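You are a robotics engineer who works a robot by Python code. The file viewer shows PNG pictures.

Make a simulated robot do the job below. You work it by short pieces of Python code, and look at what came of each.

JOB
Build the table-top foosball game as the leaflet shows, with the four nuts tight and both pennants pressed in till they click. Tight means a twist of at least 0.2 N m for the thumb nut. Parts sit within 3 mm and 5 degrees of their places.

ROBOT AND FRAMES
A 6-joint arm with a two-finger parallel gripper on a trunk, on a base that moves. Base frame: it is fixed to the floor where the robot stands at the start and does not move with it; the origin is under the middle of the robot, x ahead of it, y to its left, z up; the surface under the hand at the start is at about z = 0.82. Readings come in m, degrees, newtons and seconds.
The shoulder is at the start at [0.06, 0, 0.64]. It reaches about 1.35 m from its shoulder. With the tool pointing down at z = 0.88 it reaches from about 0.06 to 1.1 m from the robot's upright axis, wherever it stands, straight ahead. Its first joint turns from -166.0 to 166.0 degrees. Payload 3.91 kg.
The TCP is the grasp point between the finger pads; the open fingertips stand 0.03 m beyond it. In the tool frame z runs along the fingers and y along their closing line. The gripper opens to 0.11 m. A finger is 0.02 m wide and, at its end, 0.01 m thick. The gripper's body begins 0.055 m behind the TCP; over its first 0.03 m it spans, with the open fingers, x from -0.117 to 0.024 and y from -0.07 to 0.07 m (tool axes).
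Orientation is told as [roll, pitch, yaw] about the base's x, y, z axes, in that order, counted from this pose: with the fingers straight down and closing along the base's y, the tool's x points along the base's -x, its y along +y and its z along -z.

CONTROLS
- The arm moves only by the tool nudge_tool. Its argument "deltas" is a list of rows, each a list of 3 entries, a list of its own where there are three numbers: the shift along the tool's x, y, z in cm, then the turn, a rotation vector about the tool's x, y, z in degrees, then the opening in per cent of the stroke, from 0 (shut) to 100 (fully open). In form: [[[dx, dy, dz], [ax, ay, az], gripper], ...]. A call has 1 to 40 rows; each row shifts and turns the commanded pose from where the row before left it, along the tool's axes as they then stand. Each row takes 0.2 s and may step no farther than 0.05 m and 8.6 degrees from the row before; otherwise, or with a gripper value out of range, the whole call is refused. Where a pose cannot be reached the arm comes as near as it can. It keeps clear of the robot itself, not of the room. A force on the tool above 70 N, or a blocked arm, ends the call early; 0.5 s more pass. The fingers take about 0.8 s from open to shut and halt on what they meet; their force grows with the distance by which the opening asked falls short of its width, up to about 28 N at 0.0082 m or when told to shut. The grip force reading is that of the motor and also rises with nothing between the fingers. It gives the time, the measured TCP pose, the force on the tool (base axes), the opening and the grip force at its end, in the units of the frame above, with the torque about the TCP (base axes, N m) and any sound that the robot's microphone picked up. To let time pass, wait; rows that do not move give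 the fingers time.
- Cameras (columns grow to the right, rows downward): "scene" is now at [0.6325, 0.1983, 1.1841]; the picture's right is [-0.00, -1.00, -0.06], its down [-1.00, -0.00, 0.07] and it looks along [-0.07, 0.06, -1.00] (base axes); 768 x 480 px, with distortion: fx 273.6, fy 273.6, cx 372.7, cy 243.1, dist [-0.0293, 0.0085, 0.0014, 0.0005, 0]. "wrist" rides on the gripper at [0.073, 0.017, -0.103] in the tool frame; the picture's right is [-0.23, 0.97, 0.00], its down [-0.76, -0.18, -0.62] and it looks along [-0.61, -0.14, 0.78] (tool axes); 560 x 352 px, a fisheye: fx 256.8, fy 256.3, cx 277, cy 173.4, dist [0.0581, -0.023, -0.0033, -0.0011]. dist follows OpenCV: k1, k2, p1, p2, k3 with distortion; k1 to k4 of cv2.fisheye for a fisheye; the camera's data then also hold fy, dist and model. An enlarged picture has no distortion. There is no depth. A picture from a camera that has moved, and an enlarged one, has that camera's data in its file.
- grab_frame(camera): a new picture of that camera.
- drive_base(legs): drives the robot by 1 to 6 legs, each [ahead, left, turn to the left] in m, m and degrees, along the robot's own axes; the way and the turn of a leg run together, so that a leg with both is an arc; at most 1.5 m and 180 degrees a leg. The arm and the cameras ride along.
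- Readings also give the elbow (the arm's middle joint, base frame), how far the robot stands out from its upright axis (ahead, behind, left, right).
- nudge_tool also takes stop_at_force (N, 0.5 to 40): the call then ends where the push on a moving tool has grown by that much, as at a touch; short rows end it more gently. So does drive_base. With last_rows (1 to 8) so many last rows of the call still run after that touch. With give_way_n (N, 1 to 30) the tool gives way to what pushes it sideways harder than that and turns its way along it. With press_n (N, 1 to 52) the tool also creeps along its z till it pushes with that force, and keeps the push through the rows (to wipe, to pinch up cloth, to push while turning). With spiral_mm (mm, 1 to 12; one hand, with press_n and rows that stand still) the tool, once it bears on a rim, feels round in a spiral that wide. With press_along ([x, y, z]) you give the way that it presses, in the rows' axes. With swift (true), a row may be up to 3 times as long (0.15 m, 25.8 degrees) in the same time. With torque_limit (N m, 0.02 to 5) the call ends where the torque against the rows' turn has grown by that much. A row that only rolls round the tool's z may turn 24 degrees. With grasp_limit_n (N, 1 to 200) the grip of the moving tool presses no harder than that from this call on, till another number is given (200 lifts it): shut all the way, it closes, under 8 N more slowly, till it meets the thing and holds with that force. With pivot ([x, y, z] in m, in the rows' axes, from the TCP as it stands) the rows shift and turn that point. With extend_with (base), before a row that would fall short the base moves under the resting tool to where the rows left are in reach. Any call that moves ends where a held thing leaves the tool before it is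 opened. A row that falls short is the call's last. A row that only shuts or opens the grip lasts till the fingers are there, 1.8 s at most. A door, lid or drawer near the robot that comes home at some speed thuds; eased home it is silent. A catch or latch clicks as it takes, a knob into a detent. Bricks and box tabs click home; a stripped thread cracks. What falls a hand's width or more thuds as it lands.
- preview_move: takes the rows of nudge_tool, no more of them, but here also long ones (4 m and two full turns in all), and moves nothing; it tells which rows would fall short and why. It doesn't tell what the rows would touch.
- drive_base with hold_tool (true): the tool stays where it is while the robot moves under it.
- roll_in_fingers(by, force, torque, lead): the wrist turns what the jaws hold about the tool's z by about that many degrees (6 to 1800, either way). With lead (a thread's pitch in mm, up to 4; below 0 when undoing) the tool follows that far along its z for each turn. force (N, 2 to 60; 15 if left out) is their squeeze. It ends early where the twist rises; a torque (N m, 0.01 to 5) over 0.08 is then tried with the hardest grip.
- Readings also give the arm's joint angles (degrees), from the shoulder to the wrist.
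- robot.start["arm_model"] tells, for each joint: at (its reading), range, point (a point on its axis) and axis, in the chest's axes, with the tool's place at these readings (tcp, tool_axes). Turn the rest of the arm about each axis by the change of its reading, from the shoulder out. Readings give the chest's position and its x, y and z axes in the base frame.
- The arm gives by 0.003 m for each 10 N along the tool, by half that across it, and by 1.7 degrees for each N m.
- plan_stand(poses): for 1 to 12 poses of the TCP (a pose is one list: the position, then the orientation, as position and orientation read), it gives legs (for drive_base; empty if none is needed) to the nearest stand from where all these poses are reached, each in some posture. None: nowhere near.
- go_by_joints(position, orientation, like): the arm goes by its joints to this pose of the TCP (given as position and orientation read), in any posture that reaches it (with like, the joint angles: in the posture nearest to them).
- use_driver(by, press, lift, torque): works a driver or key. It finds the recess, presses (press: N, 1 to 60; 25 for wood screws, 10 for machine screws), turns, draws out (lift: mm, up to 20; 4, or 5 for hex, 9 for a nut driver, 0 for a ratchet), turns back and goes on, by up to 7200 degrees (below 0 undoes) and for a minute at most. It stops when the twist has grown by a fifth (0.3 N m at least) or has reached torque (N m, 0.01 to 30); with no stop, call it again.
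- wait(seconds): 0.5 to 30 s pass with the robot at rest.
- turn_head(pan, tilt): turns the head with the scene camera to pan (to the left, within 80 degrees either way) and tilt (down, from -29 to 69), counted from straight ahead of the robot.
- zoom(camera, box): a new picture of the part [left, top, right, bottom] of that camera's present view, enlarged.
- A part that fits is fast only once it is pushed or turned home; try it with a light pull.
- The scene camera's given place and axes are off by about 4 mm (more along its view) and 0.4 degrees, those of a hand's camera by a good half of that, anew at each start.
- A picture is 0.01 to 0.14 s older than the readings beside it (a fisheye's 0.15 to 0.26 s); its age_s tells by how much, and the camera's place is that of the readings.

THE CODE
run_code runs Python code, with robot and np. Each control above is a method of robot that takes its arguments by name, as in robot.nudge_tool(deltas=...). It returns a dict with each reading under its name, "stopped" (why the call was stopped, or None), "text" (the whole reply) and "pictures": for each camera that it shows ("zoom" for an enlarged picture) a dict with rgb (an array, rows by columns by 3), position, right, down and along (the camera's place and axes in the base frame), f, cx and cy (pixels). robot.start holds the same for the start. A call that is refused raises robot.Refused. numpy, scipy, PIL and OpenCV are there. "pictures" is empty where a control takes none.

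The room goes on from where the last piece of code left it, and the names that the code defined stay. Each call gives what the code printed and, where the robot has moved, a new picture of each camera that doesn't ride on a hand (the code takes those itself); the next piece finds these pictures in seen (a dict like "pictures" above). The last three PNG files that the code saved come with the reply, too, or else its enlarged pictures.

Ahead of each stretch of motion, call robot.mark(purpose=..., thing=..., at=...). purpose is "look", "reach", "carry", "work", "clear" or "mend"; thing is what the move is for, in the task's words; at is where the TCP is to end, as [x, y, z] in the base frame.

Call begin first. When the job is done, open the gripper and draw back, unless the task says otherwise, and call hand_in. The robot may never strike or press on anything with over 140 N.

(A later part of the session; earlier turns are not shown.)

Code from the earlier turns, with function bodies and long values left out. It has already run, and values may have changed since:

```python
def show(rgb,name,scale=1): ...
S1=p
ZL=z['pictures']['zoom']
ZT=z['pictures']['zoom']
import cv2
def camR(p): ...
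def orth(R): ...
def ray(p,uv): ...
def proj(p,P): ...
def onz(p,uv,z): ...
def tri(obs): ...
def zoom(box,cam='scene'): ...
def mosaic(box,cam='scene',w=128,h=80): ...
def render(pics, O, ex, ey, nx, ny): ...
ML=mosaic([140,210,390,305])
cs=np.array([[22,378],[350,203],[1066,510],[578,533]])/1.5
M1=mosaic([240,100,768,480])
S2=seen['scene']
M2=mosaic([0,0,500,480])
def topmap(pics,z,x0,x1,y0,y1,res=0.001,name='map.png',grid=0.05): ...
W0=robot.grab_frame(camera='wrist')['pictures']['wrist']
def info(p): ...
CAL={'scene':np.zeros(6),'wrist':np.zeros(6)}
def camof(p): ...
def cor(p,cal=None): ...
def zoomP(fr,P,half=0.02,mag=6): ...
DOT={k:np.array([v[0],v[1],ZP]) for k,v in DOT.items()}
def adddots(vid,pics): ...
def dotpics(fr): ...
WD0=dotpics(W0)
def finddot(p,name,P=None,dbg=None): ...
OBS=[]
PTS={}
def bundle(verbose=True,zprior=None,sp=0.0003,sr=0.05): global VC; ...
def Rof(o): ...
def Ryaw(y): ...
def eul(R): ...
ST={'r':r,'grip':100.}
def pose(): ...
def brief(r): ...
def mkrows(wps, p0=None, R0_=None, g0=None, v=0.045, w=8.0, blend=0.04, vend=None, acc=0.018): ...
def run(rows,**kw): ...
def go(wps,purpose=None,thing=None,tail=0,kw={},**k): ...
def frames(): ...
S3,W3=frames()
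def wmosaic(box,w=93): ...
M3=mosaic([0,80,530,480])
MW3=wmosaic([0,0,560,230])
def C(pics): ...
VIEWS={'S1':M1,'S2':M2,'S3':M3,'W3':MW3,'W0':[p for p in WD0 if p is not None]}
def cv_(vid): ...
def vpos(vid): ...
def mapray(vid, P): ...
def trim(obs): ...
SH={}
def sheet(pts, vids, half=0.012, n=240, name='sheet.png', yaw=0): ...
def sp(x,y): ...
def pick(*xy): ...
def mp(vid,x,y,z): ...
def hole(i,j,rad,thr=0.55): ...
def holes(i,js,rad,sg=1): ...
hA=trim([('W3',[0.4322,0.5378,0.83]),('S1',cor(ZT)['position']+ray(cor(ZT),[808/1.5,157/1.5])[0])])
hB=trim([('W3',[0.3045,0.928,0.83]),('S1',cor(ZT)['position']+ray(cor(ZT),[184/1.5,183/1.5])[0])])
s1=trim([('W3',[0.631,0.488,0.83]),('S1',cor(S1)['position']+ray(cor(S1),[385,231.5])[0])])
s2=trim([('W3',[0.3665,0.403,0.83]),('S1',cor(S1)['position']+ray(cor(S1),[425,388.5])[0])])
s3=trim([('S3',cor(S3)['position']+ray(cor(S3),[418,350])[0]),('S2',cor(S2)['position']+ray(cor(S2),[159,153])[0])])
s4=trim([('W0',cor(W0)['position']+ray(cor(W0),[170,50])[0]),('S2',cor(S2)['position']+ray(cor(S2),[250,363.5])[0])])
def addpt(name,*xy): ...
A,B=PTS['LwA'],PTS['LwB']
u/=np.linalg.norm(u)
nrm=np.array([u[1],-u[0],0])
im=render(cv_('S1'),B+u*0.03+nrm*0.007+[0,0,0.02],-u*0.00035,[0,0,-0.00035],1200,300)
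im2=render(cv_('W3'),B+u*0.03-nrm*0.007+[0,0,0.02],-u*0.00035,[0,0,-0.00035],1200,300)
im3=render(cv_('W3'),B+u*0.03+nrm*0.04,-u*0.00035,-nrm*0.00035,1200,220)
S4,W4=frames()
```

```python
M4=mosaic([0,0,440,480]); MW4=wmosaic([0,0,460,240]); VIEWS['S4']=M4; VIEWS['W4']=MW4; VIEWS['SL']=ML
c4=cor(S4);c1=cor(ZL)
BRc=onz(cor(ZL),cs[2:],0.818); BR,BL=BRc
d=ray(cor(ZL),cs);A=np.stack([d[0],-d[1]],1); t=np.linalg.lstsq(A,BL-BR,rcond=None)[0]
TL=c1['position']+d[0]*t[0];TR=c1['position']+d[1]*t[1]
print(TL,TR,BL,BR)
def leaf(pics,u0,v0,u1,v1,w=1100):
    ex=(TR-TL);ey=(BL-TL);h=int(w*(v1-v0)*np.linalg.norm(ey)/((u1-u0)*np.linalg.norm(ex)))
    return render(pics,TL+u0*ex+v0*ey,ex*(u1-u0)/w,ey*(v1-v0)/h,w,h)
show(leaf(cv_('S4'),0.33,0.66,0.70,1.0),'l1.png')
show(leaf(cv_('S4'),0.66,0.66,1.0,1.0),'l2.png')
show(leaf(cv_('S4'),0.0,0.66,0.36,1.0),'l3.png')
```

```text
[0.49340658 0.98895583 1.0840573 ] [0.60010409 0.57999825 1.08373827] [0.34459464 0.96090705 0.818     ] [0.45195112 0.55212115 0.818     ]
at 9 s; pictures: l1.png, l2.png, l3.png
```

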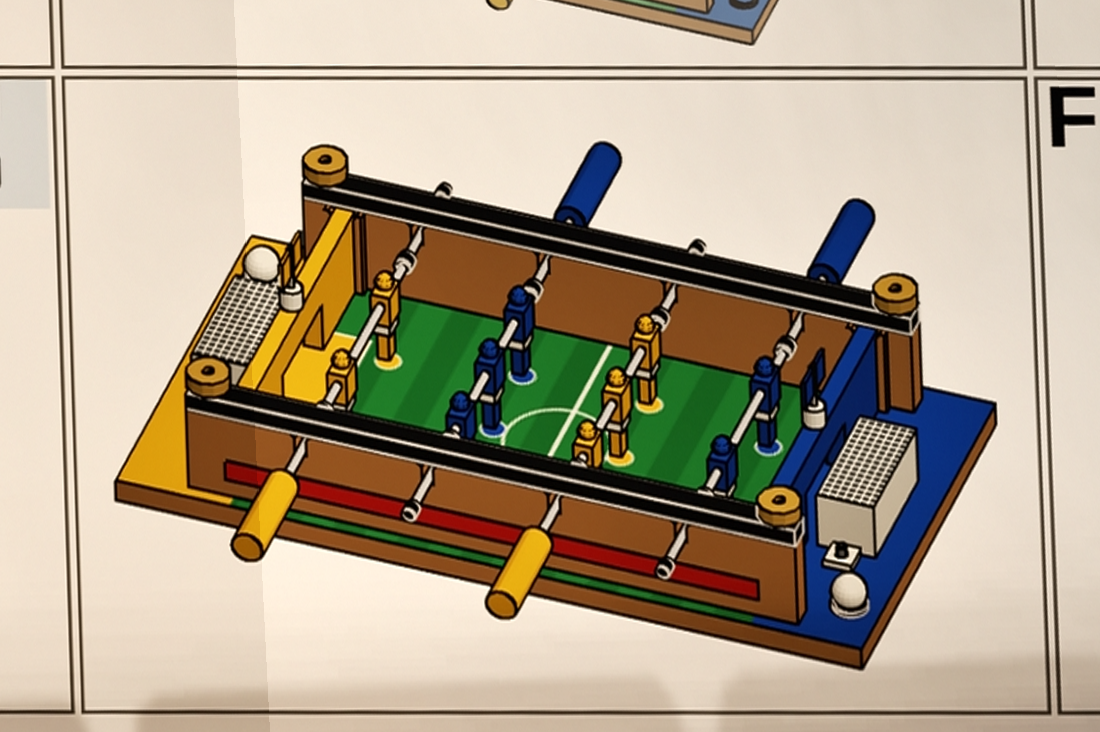

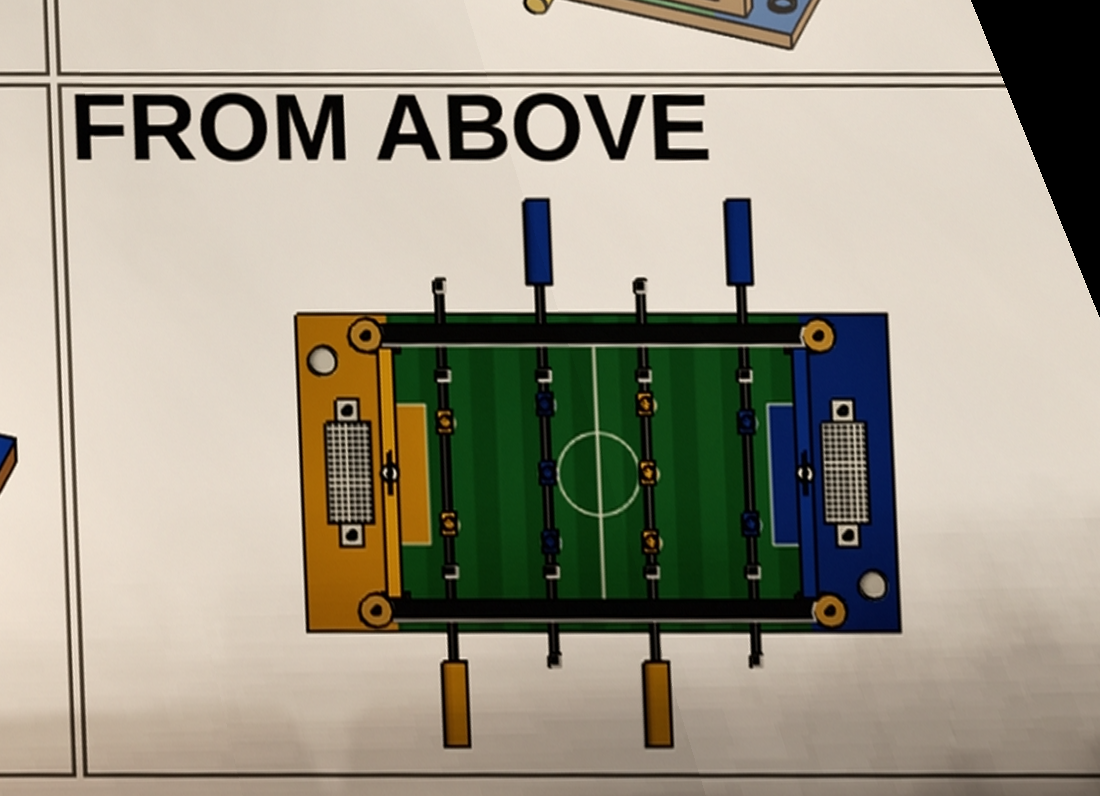

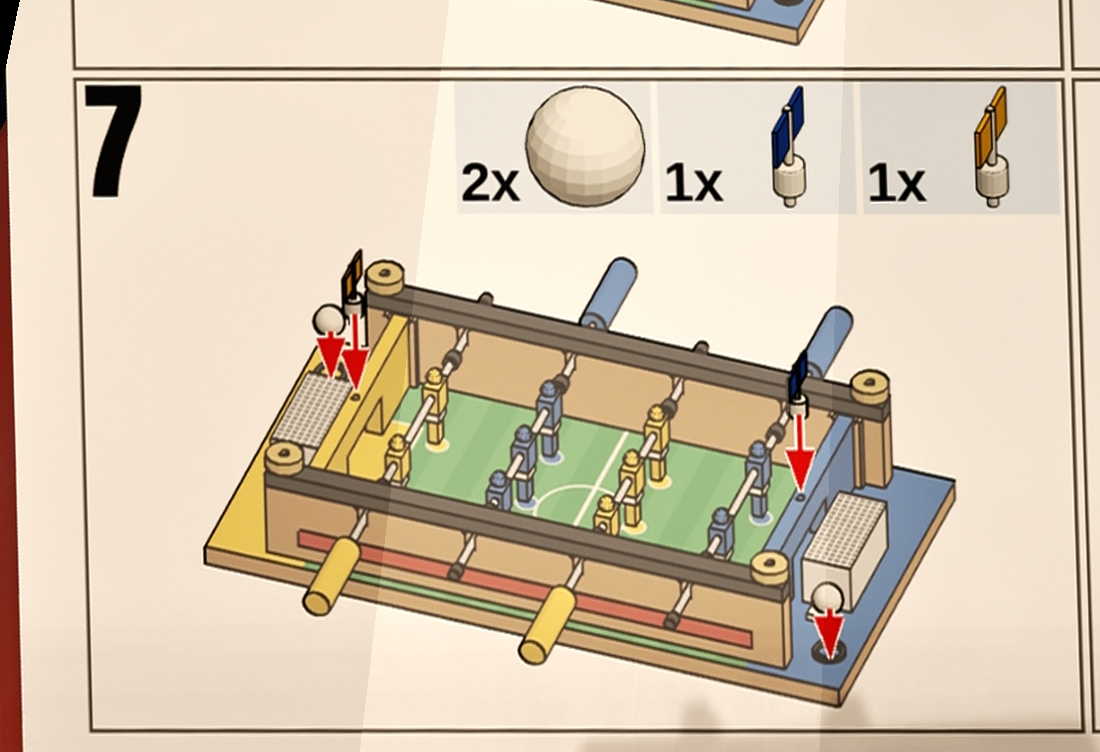

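```python
show(leaf(cv_('W4'),0.64,0.05,1.02,0.40),'l1.png')
show(np.vstack([leaf(cv_('S4'),0.0,0.37,0.68,0.70,1400),leaf(cv_('S4'),0.33,0.08,1.0,0.40,1400)]),'l2.png')
show(leaf(cv_('W4'),0.64,0.35,1.02,0.70),'l3.png')
```

```text
at 9 s; pictures: l1.png, l2.png, l3.png
```

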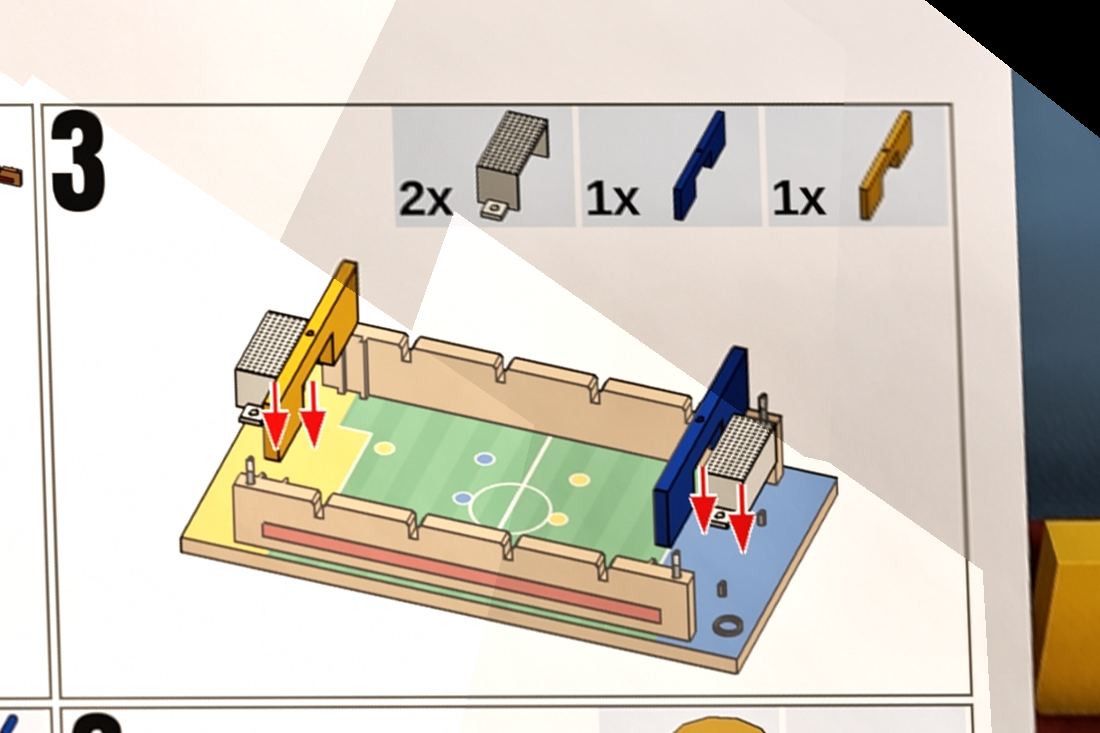

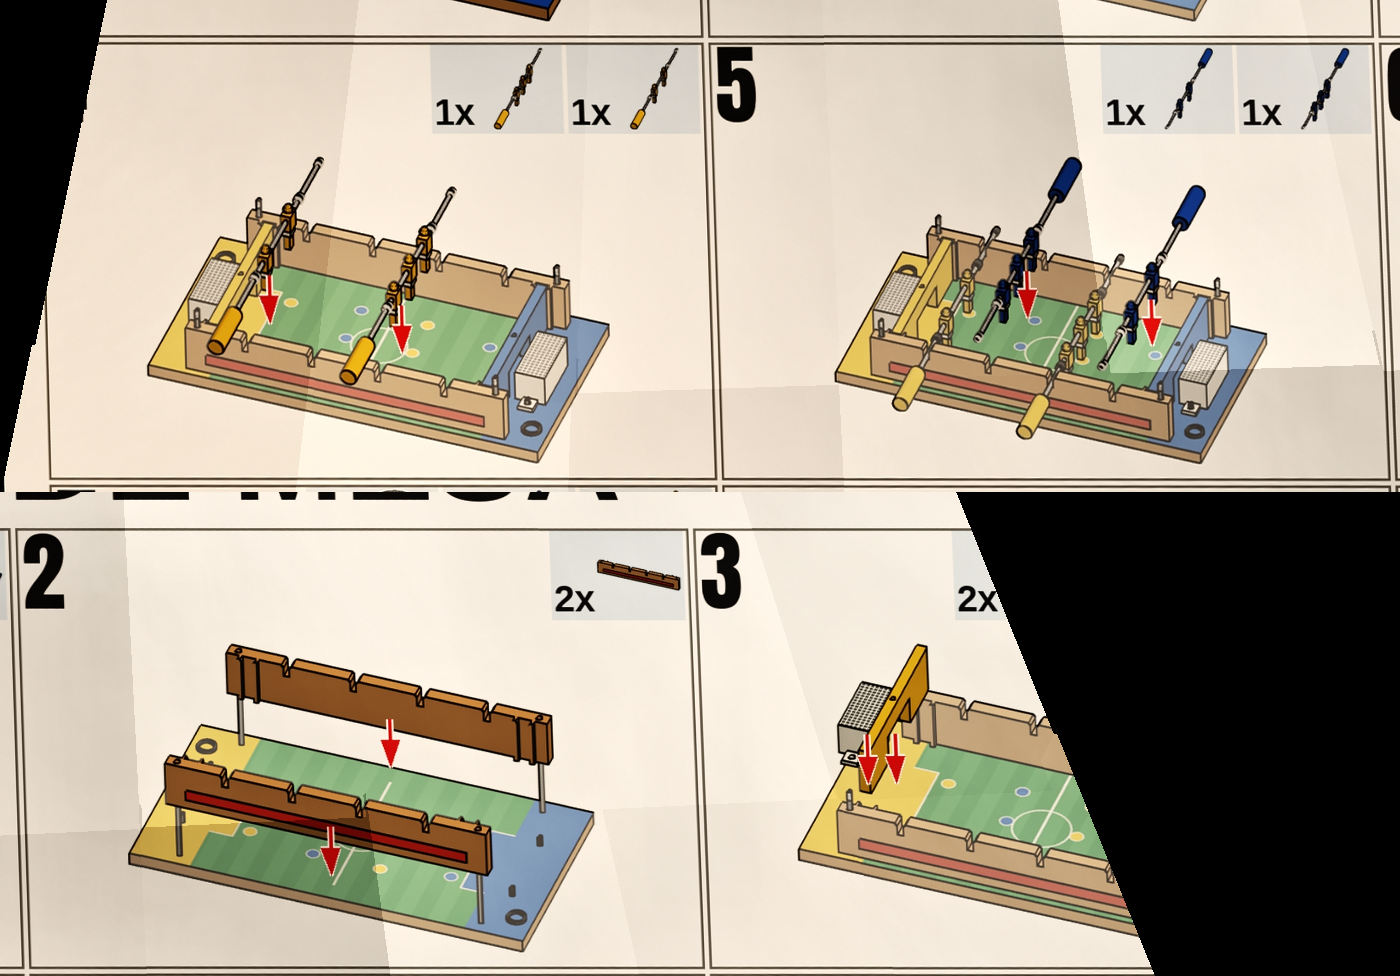

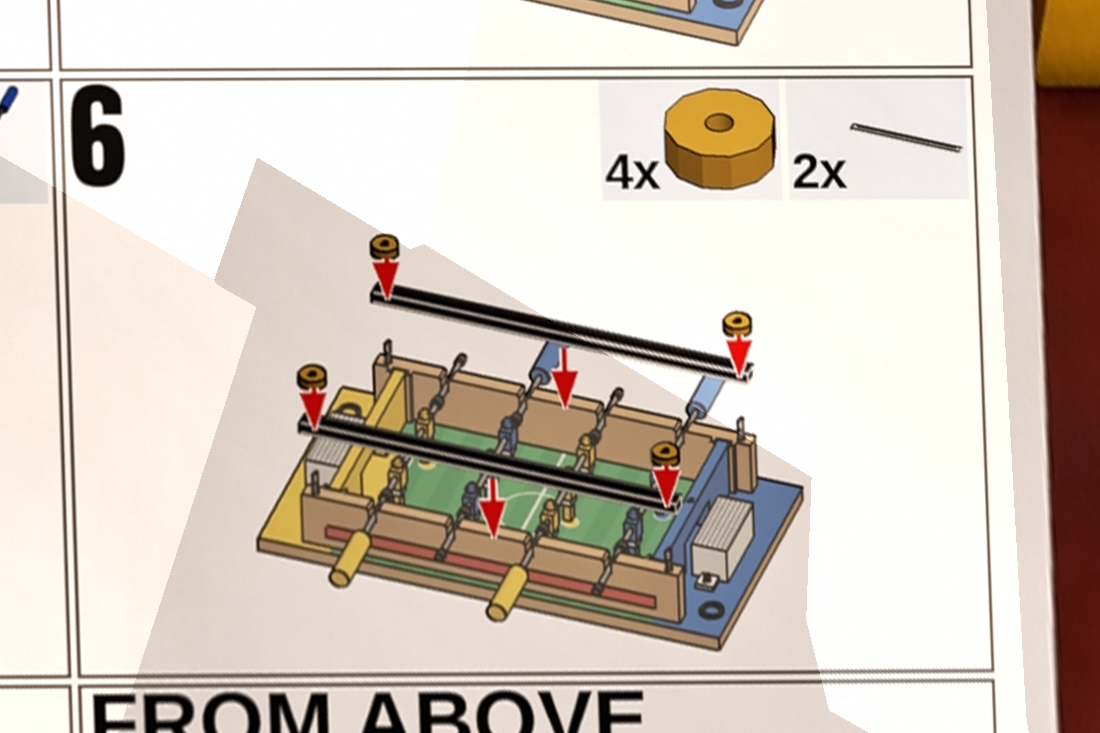

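```python
robot.mark(purpose='look',thing='side wall',at=ST['r']['position'])
r=robot.turn_head(pan=0,tilt=-22); ST['r']=r; brief(r)
S5,W5=frames(); M5=mosaic([0,100,768,480]); VIEWS['S5']=M5
nut0=[trim([('W3',a),('W4',cor(W4)['position']+ray(cor(W4),b)[0])]) for a,b in [([0.2785,0.7245,0.83],[339,92]),([0.2265,0.7035,0.83],[372.5,84]),([0.191,0.761,0.83],[383,118])]]
print(nut0)
n4=trim([('W3',[0.2455,0.7865,0.83]),('S1',cor(ZT)['position']+ray(cor(ZT),[386/1.5,366/1.5])[0])]);print(n4)
sheet([PTS['LwA'],PTS['LwB']]+[a[0] for a in nut0]+[n4[0]],['S1','W3','S4','W4','S5'],n=200,half=0.016)
```

```text
t 10.3 p [0.3771, 0.6648, 1.1009] o [0.2, -0.3, 108.1] F [-0.1, -0.2, -0.3] T [0.0, 0.0, 0.03] w 0.0559 gf 0.1 stop: None
[(array([0.28263783, 0.71183511, 0.84560198]), [0.25, 0.25]), (array([0.23308856, 0.69231277, 0.84443446]), [0.56, 0.56]), (array([0.20149088, 0.74341734, 0.848929  ]), [0.84, 0.84])]
(array([0.25060657, 0.77183807, 0.84439651]), [0.54, 0.54])
at 10 s; pictures: scene, sheet.png
```

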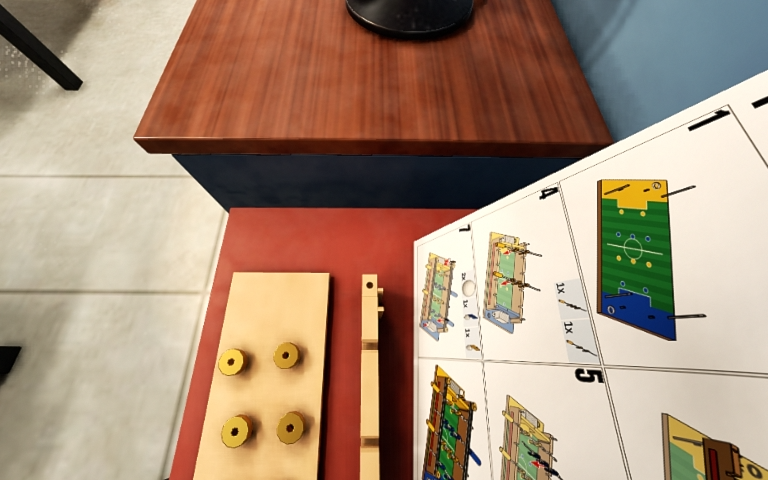

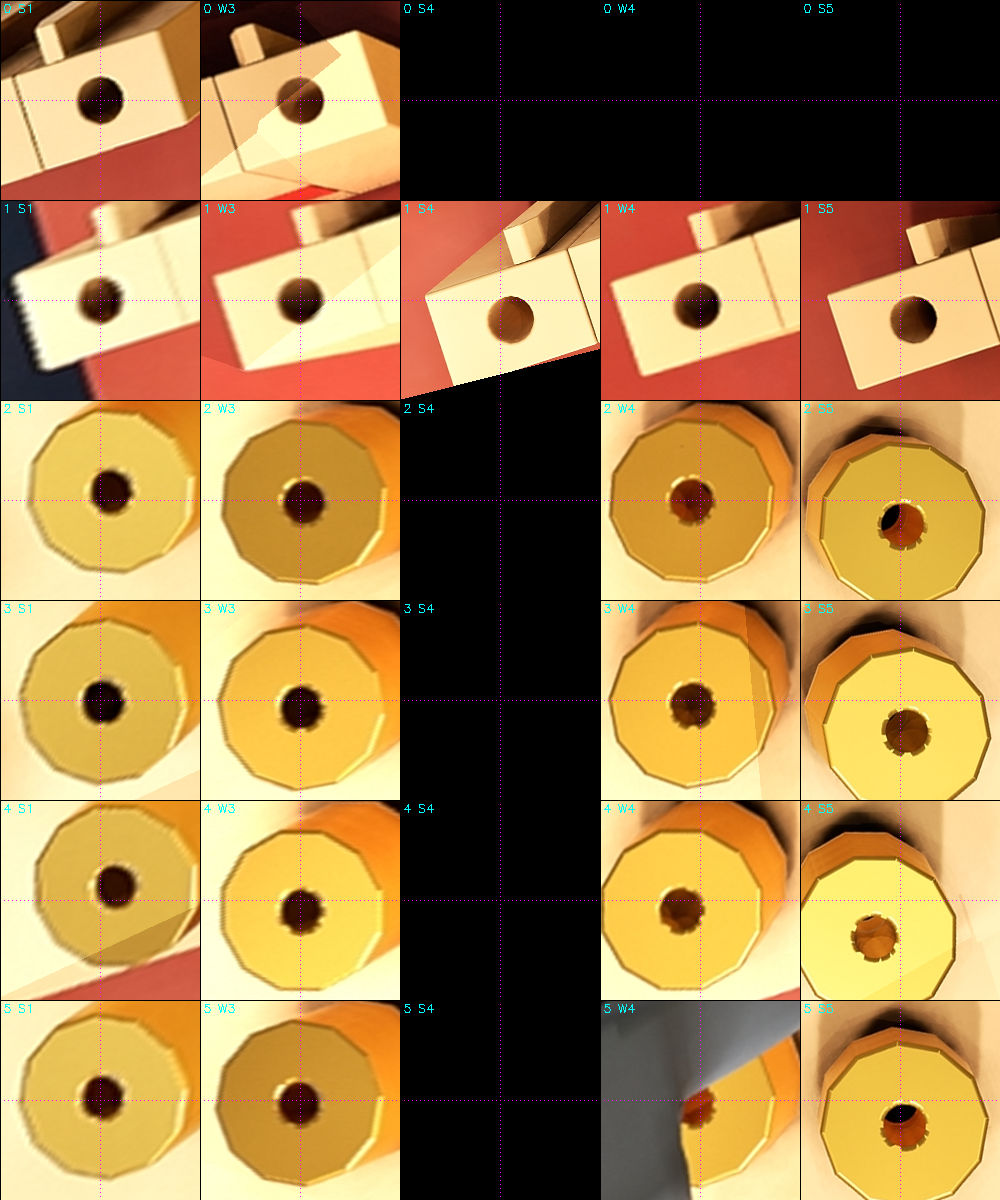

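```python
addpt('LwB',*[hole(1,j,.00375)[0] for j in range(5)])
for i in range(2,6):
    js=[0,1,3,4] if i<5 else [0,1,4]
    addpt('nut%d'%(i-2),*[hole(i,j,.0035)[0] for j in js])
bundle(); print({k:np.round(v,4).tolist() for k,v in PTS.items()})
print(np.linalg.norm(PTS['LwA']-PTS['LwB']),np.linalg.norm(PTS['sYF']-PTS['sBF']),np.linalg.norm(PTS['sYF']-PTS['sYN']))
print([np.round(np.linalg.norm(DOT[a]-DOT[b]),5) for a,b in [('Y2a','Y2b'),('B3a','B3c'),('Y2a','B2a'),('B3b','Y3b')]])
sheet([PTS['LwB']]+[PTS['nut%d'%i] for i in range(2)],['S1','W3','S4','W4','S5'],n=200,half=0.016)
```

```text
[0.3127, 0.8658, 0.8762] [1.79, 1.31, 1.65, 1.01, 2.1]
[0.2812, 0.7126, 0.8443] [1.17, 0.7, 1.51, 3.0]
[0.2311, 0.6927, 0.8443] [1.07, 0.76, 1.49, 3.03]
[0.1965, 0.7479, 0.8443] [1.23, 0.85, 1.07, 2.99]
[0.2489, 0.7721, 0.8443] [1.6, 1.17, 2.74]
scene [-0.88  1.67 -6.09] [ 0.221  0.589 -0.105] sd [0.4  0.81 0.39] [0.052 0.06  0.051]
wrist [-0.04 -2.98 -0.87] [ 0.176  0.119 -0.034] sd [0.57 0.87 0.6 ] [0.127 0.075 0.06 ]
zpitch 0.8378 0.0008 cost 27.0 79
S0 8 max mm 0.28 [-0.01  0.19 -0.03] [-0.035 -0.002  0.001]
S1 17 max mm 0.38 [-0.17 -0.01  0.06] [ 0.01  -0.032  0.012]
S2 5 max mm 0.05 [-0.17  0.08 -0.13] [-0.016 -0.04  -0.002]
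S3 12 max mm 0.12 [-0.1  -0.16 -0.15] [0.028 0.016 0.019]
S4 1 max mm 0.02 [ 0.11 -0.07  0.1 ] [-0.     0.02   0.014]
S5 5 max mm 0.07 [ 0.38 -0.02  0.14] [ 0.015  0.045 -0.05 ]
W0 8 max mm 0.15 [-0.44  0.27  0.32] [-0.101 -0.067 -0.067]
W3 19 max mm 0.32 [-0.06 -0.11  0.02] [ 0.026 -0.008 -0.013]
W4 4 max mm 0.31 [ 0.59 -0.18 -0.35] [0.062 0.092 0.089]
{'LwA': [0.4247, 0.5201, 0.8779], 'LwB': [0.3126, 0.8617, 0.8791], 'sYF': [0.5751, 0.4678, 0.9204], 'sYN': [0.3697, 0.4017, 0.9206], 'sBF': [0.6853, 0.1249, 0.9197], 'nut0': [0.281, 0.7097, 0.8469], 'nut1': [0.2312, 0.6899, 0.8468], 'nut2': [0.1967, 0.7448, 0.8468], 'nut3': [0.249, 0.769, 0.847]}
0.35952366409128483 0.36016908984372403 0.21579522206770785
[np.float64(0.08009), np.float64(0.1083), np.float64(0.24015), np.float64(0.08004)]
at 10 s; pictures: sheet.png
```

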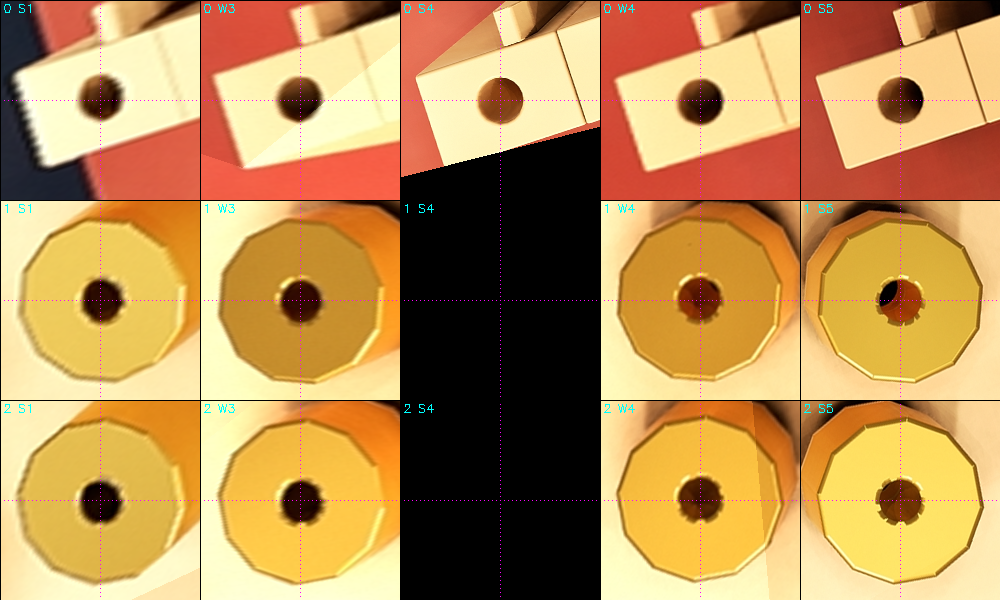

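```python
def head(a,b): d=np.array(b)-a; return np.degrees(np.arctan2(d[1],d[0]))
c=(PTS['LwA']+PTS['LwB'])/2; yw=head(PTS['LwA'],PTS['LwB']); print(c,yw)
r=go([([c[0],c[1],0.96],yw,36),([c[0],c[1],0.872],yw,36)],'reach','side wall',vend=0.010)
S6,W6=frames(); show(W6['rgb'],'w.png',2)
```

```text
[0.36865759 0.69092682 0.87851144] 108.17473024836342
t 12.9 p [0.3701, 0.6911, 0.8719] o [0.1, 0.0, 108.0] F [-0.3, -0.4, -1.1] T [-0.02, 0.04, 0.0] w 0.0391 gf 0.0 stop: None
   rows 9 err mm [ 1.4  0.2 -0.1] deg [-0.03  0.1  -0.17] j [-66.0, 16.8, 0.0, 90.0, -0.1, 73.0, -42.1]
at 13 s; pictures: scene, w.png
```

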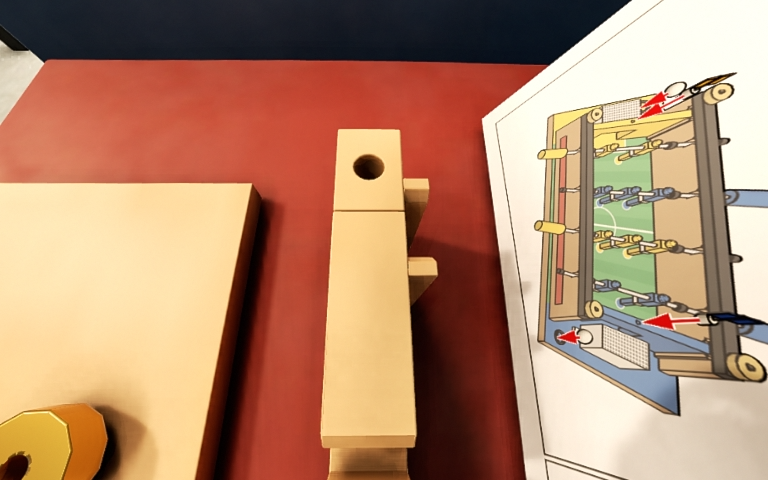

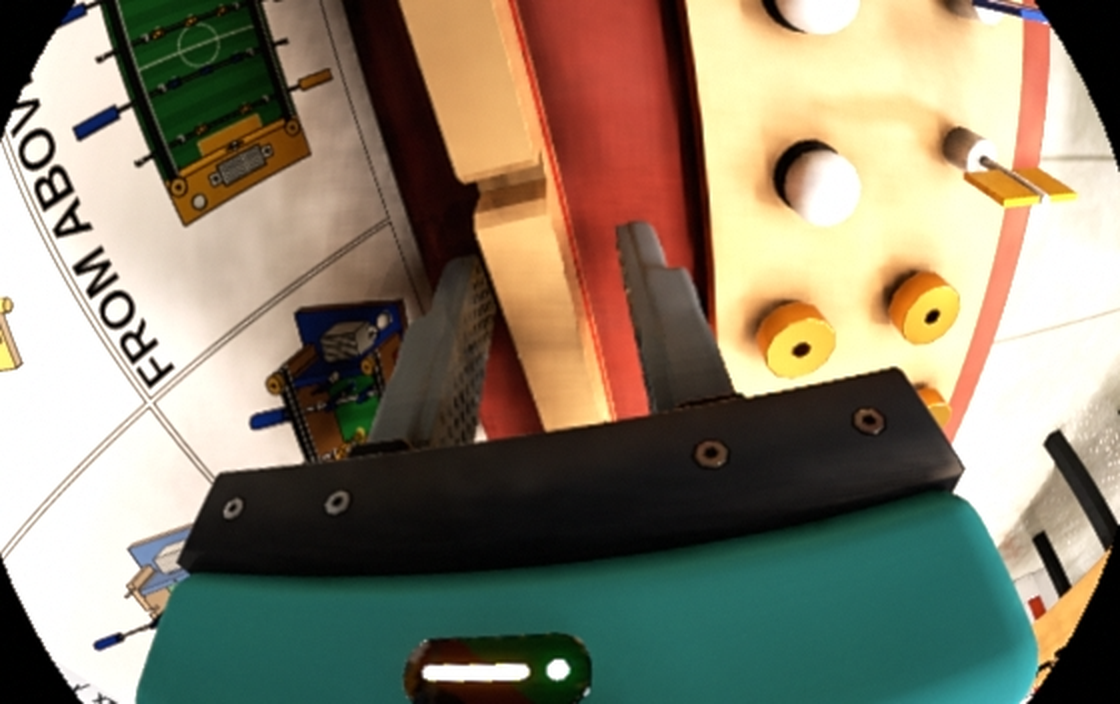

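```python
VIEWS['S6']=[zoomP(S6,PTS['LwB'],mag=4),S6]; VIEWS['W6']=wmosaic([180,0,560,230])
for v in ['S6','W6']: VC.pop(v,None)
sheet([PTS['LwB'],PTS['nut0'],PTS['nut1']],['S6','W6'],n=300,half=0.016)
print(holes(0,[0],.00375),holes(1,[1],.0035),holes(2,[1],.0035))
```

```text
[([157.7, 150.0], np.float64(3.57), np.float64(26.3))]
[([453.6, 422.1], np.float64(3.34), np.float64(23.0))]
[([449.9, 719.6], np.float64(3.32), np.float64(26.6))]
[0.31259242 0.8609016  0.87908354] [0.28396388 0.70931008 0.84690686] [0.23439168 0.68992003 0.84676332]
at 13 s; pictures: sheet.png
```

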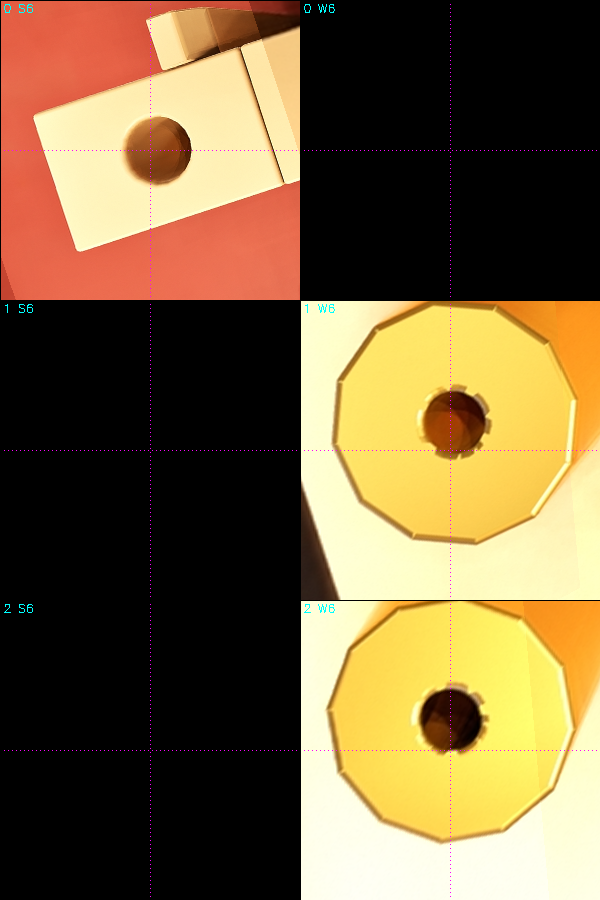

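```python
g=robot.grab_frame(camera='wrist'); print(g['text']); W6b=g['pictures']['wrist']; print(info(W6),info(W6b))
def sh(a,b,box):
    x0,y0,x1,y1=box; A=cv2.cvtColor(a[y0:y1,x0:x1],7).astype(np.float32);B=cv2.cvtColor(b[y0:y1,x0:x1],7).astype(np.float32)
    return cv2.phaseCorrelate(A,B,cv2.createHanningWindow(A.shape[::-1],5))
print(sh(W6['rgb'],W6b['rgb'],[370,60,500,190]))
print(proj(cor(W6),[PTS['nut0'],PTS['nut1']]))
for p in VIEWS['W6']:
    uv=proj(cor(p),PTS['nut0'])[0]
    if (uv>0).all() and (uv<560).all(): print(info(p),uv)
addpt('LwB',hole(0,0,.00375)[0]); addpt('nut0',hole(1,1,.0035)[0]); addpt('nut1',hole(2,1,.0035)[0])
bundle(); print({k:np.round(v,4).tolist() for k,v in PTS.items()})
show(W6b['rgb'][100:220,350:520],'w.png',6)
```

```text
taken
{'position': array([0.3765, 0.6176, 0.9754]), 'right': array([-9.963e-01, -8.590e-02, -7.000e-04]), 'down': array([-0.0676,  0.7793,  0.6231]), 'along': array([-0.0531,  0.6208, -0.7822]), 'f': 256.8, 'cx': 277.0, 'cy': 173.4, 'fy': 256.3, 'dist': array([ 0.0581, -0.023 , -0.0033, -0.0011]), 'model': 'fisheye', 'age_s': 0.158, 'rgb': (352, 560, 3)} {'position': array([0.3765, 0.6176, 0.9754]), 'right': array([-9.963e-01, -8.590e-02, -7.000e-04]), 'down': array([-0.0676,  0.7793,  0.6231]), 'along': array([-0.0531,  0.6208, -0.7822]), 'f': 256.8, 'cx': 277.0, 'cy': 173.4, 'fy': 256.3, 'dist': array([ 0.0581, -0.023 , -0.0033, -0.0011]), 'model': 'fisheye', 'age_s': 0.158, 'rgb': (352, 560, 3)}
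((0.5182581146352874, 0.48968898179875), 0.9662121067125611)
[[403.98045517 175.87501052]
 [468.98121447 158.95338588]]
{'position': array([0.3765, 0.6176, 0.9754]), 'right': array([-9.963e-01, -8.590e-02, -7.000e-04]), 'down': array([-0.0676,  0.7793,  0.6231]), 'along': array([-0.0531,  0.6208, -0.7822]), 'f': 1216.4, 'cx': -293.9, 'cy': 544.9, 'age_s': 0.158, 'rgb': (560, 560, 3)} [352.38359373 557.52146344]
{'position': array([0.3765, 0.6176, 0.9754]), 'right': array([-9.963e-01, -8.590e-02, -7.000e-04]), 'down': array([-0.0676,  0.7793,  0.6231]), 'along': array([-0.0531,  0.6208, -0.7822]), 'f': 1247.0, 'cx': -301.9, 'cy': 103.8, 'age_s': 0.158, 'rgb': (560, 560, 3)} [360.64163218 116.73897148]
scene [-0.63  0.63 -5.95] [ 0.226  0.609 -0.125] sd [0.38 0.62 0.38] [0.05  0.052 0.049]
wrist [ 0.9  -3.09 -0.99] [ 0.089  0.059 -0.095] sd [0.5  0.67 0.5 ] [0.099 0.071 0.056]
zpitch 0.8365 0.0007 cost 35.5 82
S0 8 max mm 0.29 [-0.04  0.2  -0.03] [-0.037 -0.007  0.001]
S1 17 max mm 0.37 [-0.34  0.04 -0.1 ] [-0.009 -0.029  0.013]
S2 5 max mm 0.05 [-0.16  0.02 -0.12] [-0.009 -0.039  0.007]
S3 12 max mm 0.11 [-0.3  -0.12 -0.19] [ 0.034 -0.006  0.022]
S4 1 max mm 0.04 [ 0.18 -0.1   0.16] [-0.001  0.033  0.021]
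S5 5 max mm 0.1 [ 0.35 -0.01  0.31] [ 0.024  0.05  -0.093]
S6 1 max mm 0.0 [ 0.31 -0.03 -0.01] [0.001 0.009 0.002]
W0 8 max mm 0.19 [-0.67  0.29  0.32] [-0.104 -0.1   -0.076]
W3 19 max mm 0.62 [-0.27 -0.29  0.19] [ 0.032 -0.01  -0.011]
W4 4 max mm 0.23 [ 0.27 -0.22 -0.23] [0.073 0.037 0.079]
W6 2 max mm 0.05 [ 0.69  0.18 -0.28] [-0.014  0.054  0.005]
{'LwA': [0.4249, 0.5209, 0.8765], 'LwB': [0.3125, 0.8632, 0.8778], 'sYF': [0.5759, 0.4684, 0.9192], 'sYN': [0.3697, 0.4021, 0.9193], 'sBF': [0.6865, 0.1244, 0.9187], 'nut0': [0.281, 0.7105, 0.8456], 'nut1': [0.231, 0.6907, 0.8456], 'nut2': [0.1963, 0.7457, 0.8455], 'nut3': [0.2488, 0.77, 0.8457]}
at 13 s; pictures: w.png
```

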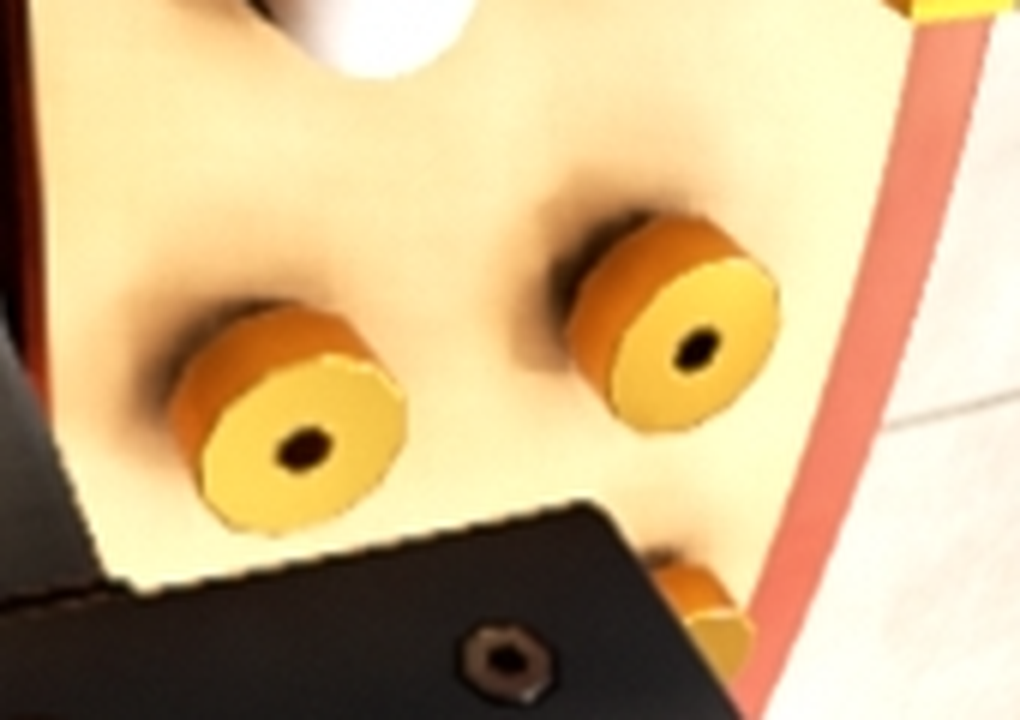

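```python
def draw(p,segs,col=(255,0,255),im=None,pts=[]):
    im=p['rgb'].copy() if im is None else im
    for a,b in segs:
        t=np.linspace(0,1,12)[:,None];uv=proj(p,np.array(a)+t*(np.array(b)-np.array(a)))
        if np.abs(uv).max()<5000: cv2.polylines(im,[(uv*16).astype(np.int32)],False,col,1,cv2.LINE_AA,4)
    for P in pts:
        uv=proj(p,P)[0]
        if np.abs(uv).max()<5000: cv2.drawMarker(im,tuple(np.round(uv).astype(int).tolist()),col,0,10,1)
    return im
def boxsegs(c,R,h):
    import itertools
    V=[np.array(s) for s in itertools.product([-1,1],repeat=3)]
    return [(np.array(c)+R@(a*h),np.array(c)+R@(b*h)) for i,a in enumerate(V) for b in V[i+1:] if np.abs(a-b).sum()==2]
def fingers(w=None):
    p,R=pose(); w=ST['r']['grip_width'] if w is None else w
    return sum([boxsegs(p+R@[0,s*(w/2+0.005),0.0],R,np.array([.01,.005,.03])) for s in(-1,1)],[])
def wallsegs(A,B,h=0.06,t=0.016,e=0.012):
    u=B-A;L=np.linalg.norm(u);u=u/L;z=np.array([0,0,1.]);z=z-u*(z@u);z/=np.linalg.norm(z);R=np.stack([u,np.cross(z,u),z],1)
    return boxsegs((A+B)/2-z*h/2,R,np.array([L/2+e,t/2,h/2]))
z=zoom([180,60,380,260],'wrist'); q=cor(z)
im=draw(q,fingers()); im=draw(q,wallsegs(PTS['LwA'],PTS['LwB']),(0,255,255),im); show(im,'z1.png',2)
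```

```text
at 13 s; pictures: z1.png
```

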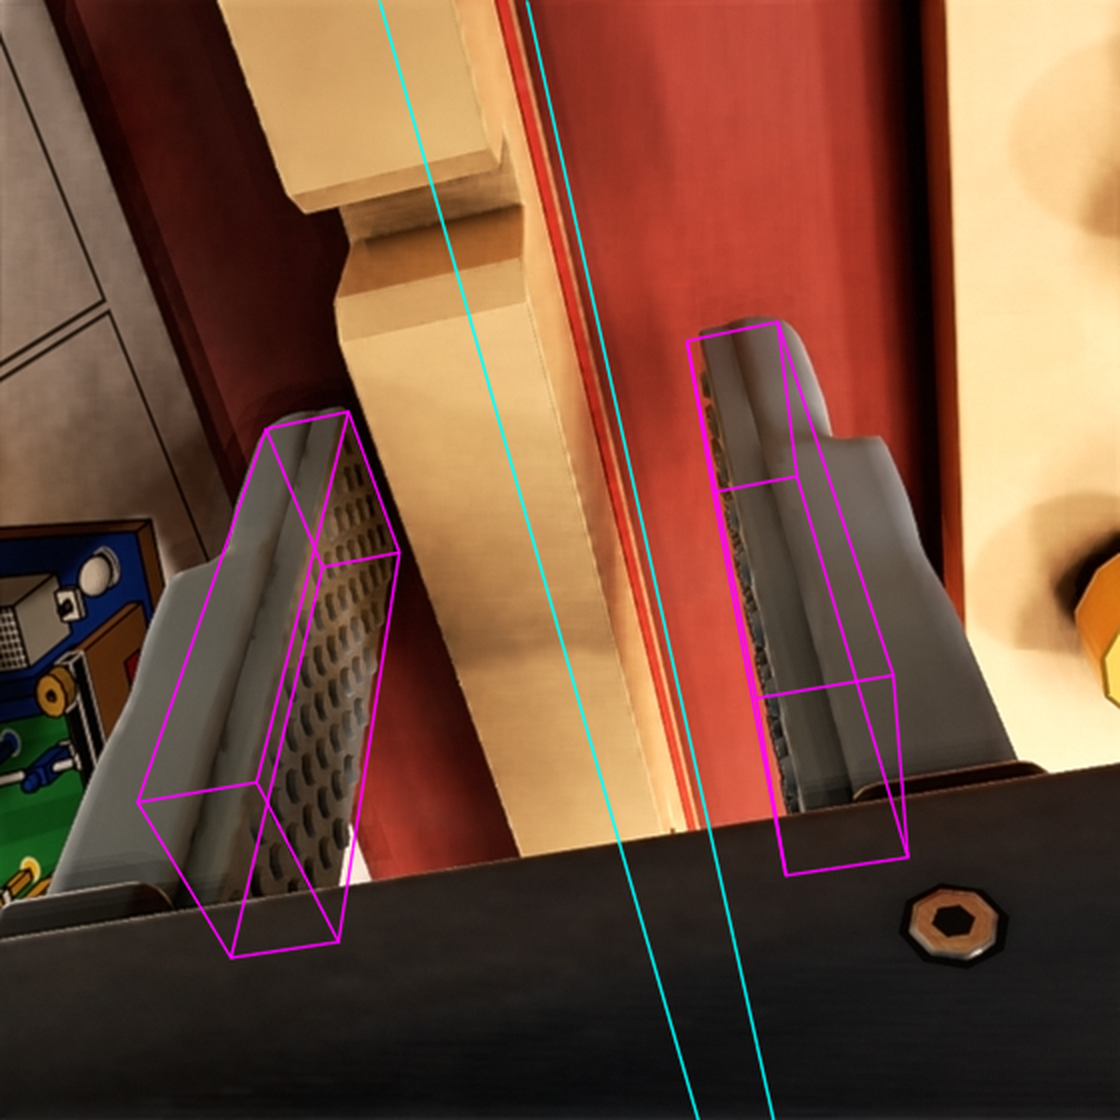

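```python
def draw(p,segs,col=(255,0,255),im=None,pts=[]):
    im=p['rgb'].copy() if im is None else im
    for a,b in segs:
        t=np.linspace(0,1,60)[:,None];uv=proj(p,np.array(a)+t*(np.array(b)-np.array(a)))
        uv=uv[np.abs(uv).max(1)<3000]
        if len(uv)>1: cv2.polylines(im,[(uv*16).astype(np.int32)],False,col,1,cv2.LINE_AA,4)
    for P in pts:
        uv=proj(p,P)[0]
        if np.abs(uv).max()<5000: cv2.drawMarker(im,tuple(np.round(uv).astype(int).tolist()),col,0,10,1)
    return im
def wait(s=0.5):
    r=robot.wait(seconds=s); ST['r']=r; brief(r); return r
wait()
S7,W7=frames(); print(info(W7)); print(info(S6),info(S7))
print(sh(W6['rgb'],W7['rgb'],[370,60,500,190]),sh(S6['rgb'],S7['rgb'],[300,100,440,240]))
z=zoom([180,60,380,260],'wrist'); q=cor(z)
im=draw(q,fingers()); im=draw(q,wallsegs(PTS['LwA'],PTS['LwB']),(0,255,255),im); show(im,'z1.png',2)
```

```text
t 13.4 p [0.3701, 0.6912, 0.8719] o [0.1, -0.1, 108.0] F [0.6, 0.0, 0.7] T [-0.04, 0.0, -0.01] w 0.0391 gf 0.0 stop: None
   ['mean force: [0.39, -0.14, -0.13]']
{'position': array([0.3765, 0.6177, 0.9754]), 'right': array([-9.963e-01, -8.600e-02, -7.000e-04]), 'down': array([-0.0677,  0.7793,  0.6231]), 'along': array([-0.053 ,  0.6208, -0.7822]), 'f': 256.8, 'cx': 277.0, 'cy': 173.4, 'fy': 256.3, 'dist': array([ 0.0581, -0.023 , -0.0033, -0.0011]), 'model': 'fisheye', 'age_s': 0.17, 'rgb': (352, 560, 3)}
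{'position': array([0.325 , 0.8264, 0.9263]), 'right': array([0.9505, 0.3107, 0.0025]), 'down': array([ 0.2891, -0.8812, -0.374 ]), 'along': array([-0.114 ,  0.3562, -0.9274]), 'f': 273.6, 'cx': 372.7, 'cy': 243.1, 'fy': 273.6, 'dist': array([-0.0293,  0.0085,  0.0014,  0.0005,  0.    ]), 'model': 'radial', 'age_s': 0.02, 'rgb': (480, 768, 3)} {'position': array([0.3249, 0.8265, 0.9263]), 'right': array([0.9505, 0.3107, 0.0025]), 'down': array([ 0.2891, -0.8812, -0.374 ]), 'along': array([-0.114 ,  0.3562, -0.9274]), 'f': 273.6, 'cx': 372.7, 'cy': 243.1, 'fy': 273.6, 'dist': array([-0.0293,  0.0085,  0.0014,  0.0005,  0.    ]), 'model': 'radial', 'age_s': 0.032, 'rgb': (480, 768, 3)}
((0.8693354299626179, 0.002367254547664288), 0.9881697733477474) ((0.03542498031312391, 0.2759160724756953), 0.9526054031319089)
at 13 s; pictures: scene, z1.png
```

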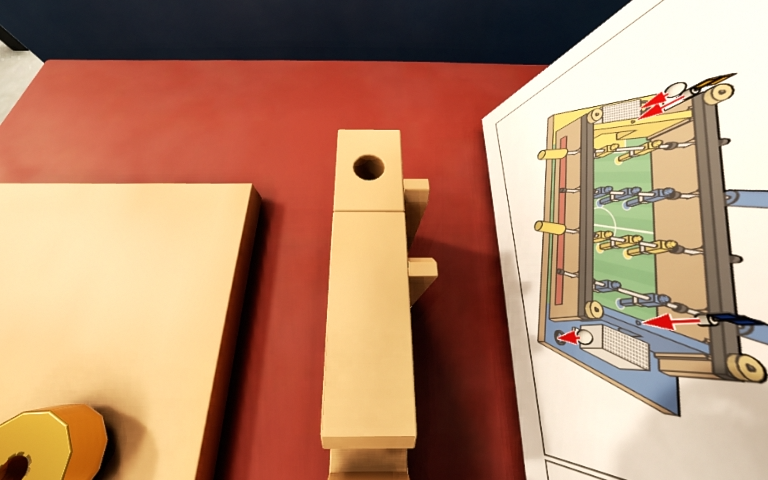

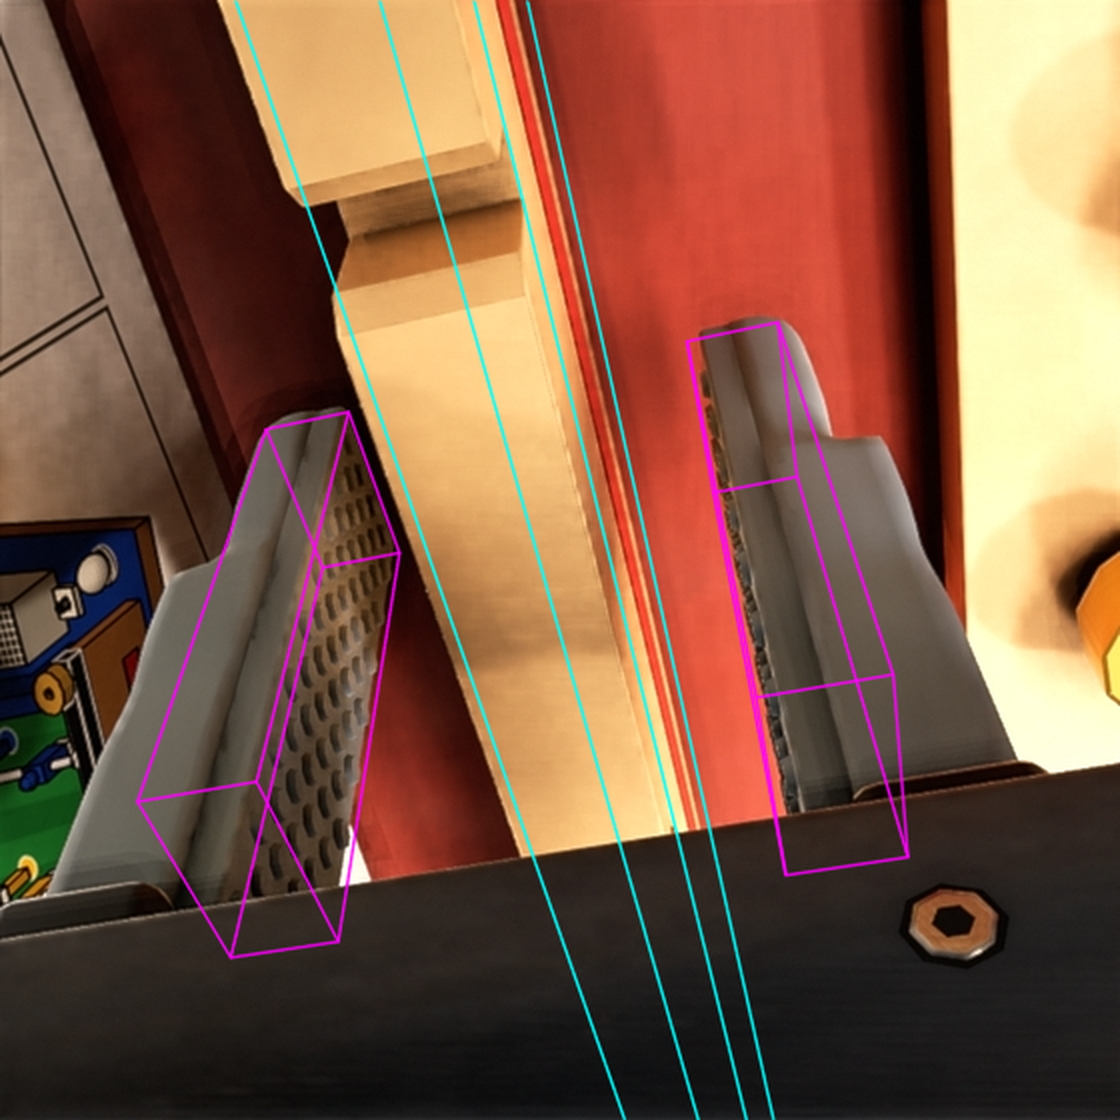

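```python
VIEWS['S7']=[zoomP(S7,PTS['LwB'],mag=4),S7]; VIEWS['W7']=wmosaic([180,0,560,230])
OBS[:]=[o for o in OBS if o[0] not in('S6','W6')]
sheet([PTS['LwB'],PTS['nut0'],PTS['nut1']],['S7','W7'],n=300,half=0.016)
addpt('LwB',hole(0,0,.00375)[0]); addpt('nut0',hole(1,1,.0035)[0]); addpt('nut1',hole(2,1,.0035)[0])
P7=pose()
def grip(g,purpose=None,thing=None,n=1,**kw):
    if purpose: robot.mark(purpose=purpose,thing=thing,at=ST['r']['position'])
    return run([[[0,0,0],[0,0,0],float(g)]]*n,**kw)
r=grip(0,'reach','side wall')
S8,W8=frames()
z=zoom([180,60,380,260],'wrist'); q=cor(z)
im=draw(q,fingers()); im=draw(q,wallsegs(PTS['LwA'],PTS['LwB']),(0,255,255),im); show(im,'z1.png',2)
```

```text
t 13.9 p [0.3702, 0.6909, 0.8722] o [0.1, 0.0, 108.0] F [-1.0, 0.2, 0.2] T [-0.05, 0.02, -0.01] w 0.0158 gf 27.7 stop: None
   ['mean force: [-0.24, -0.02, -0.03]']
at 14 s; pictures: scene, sheet.png, z1.png
```

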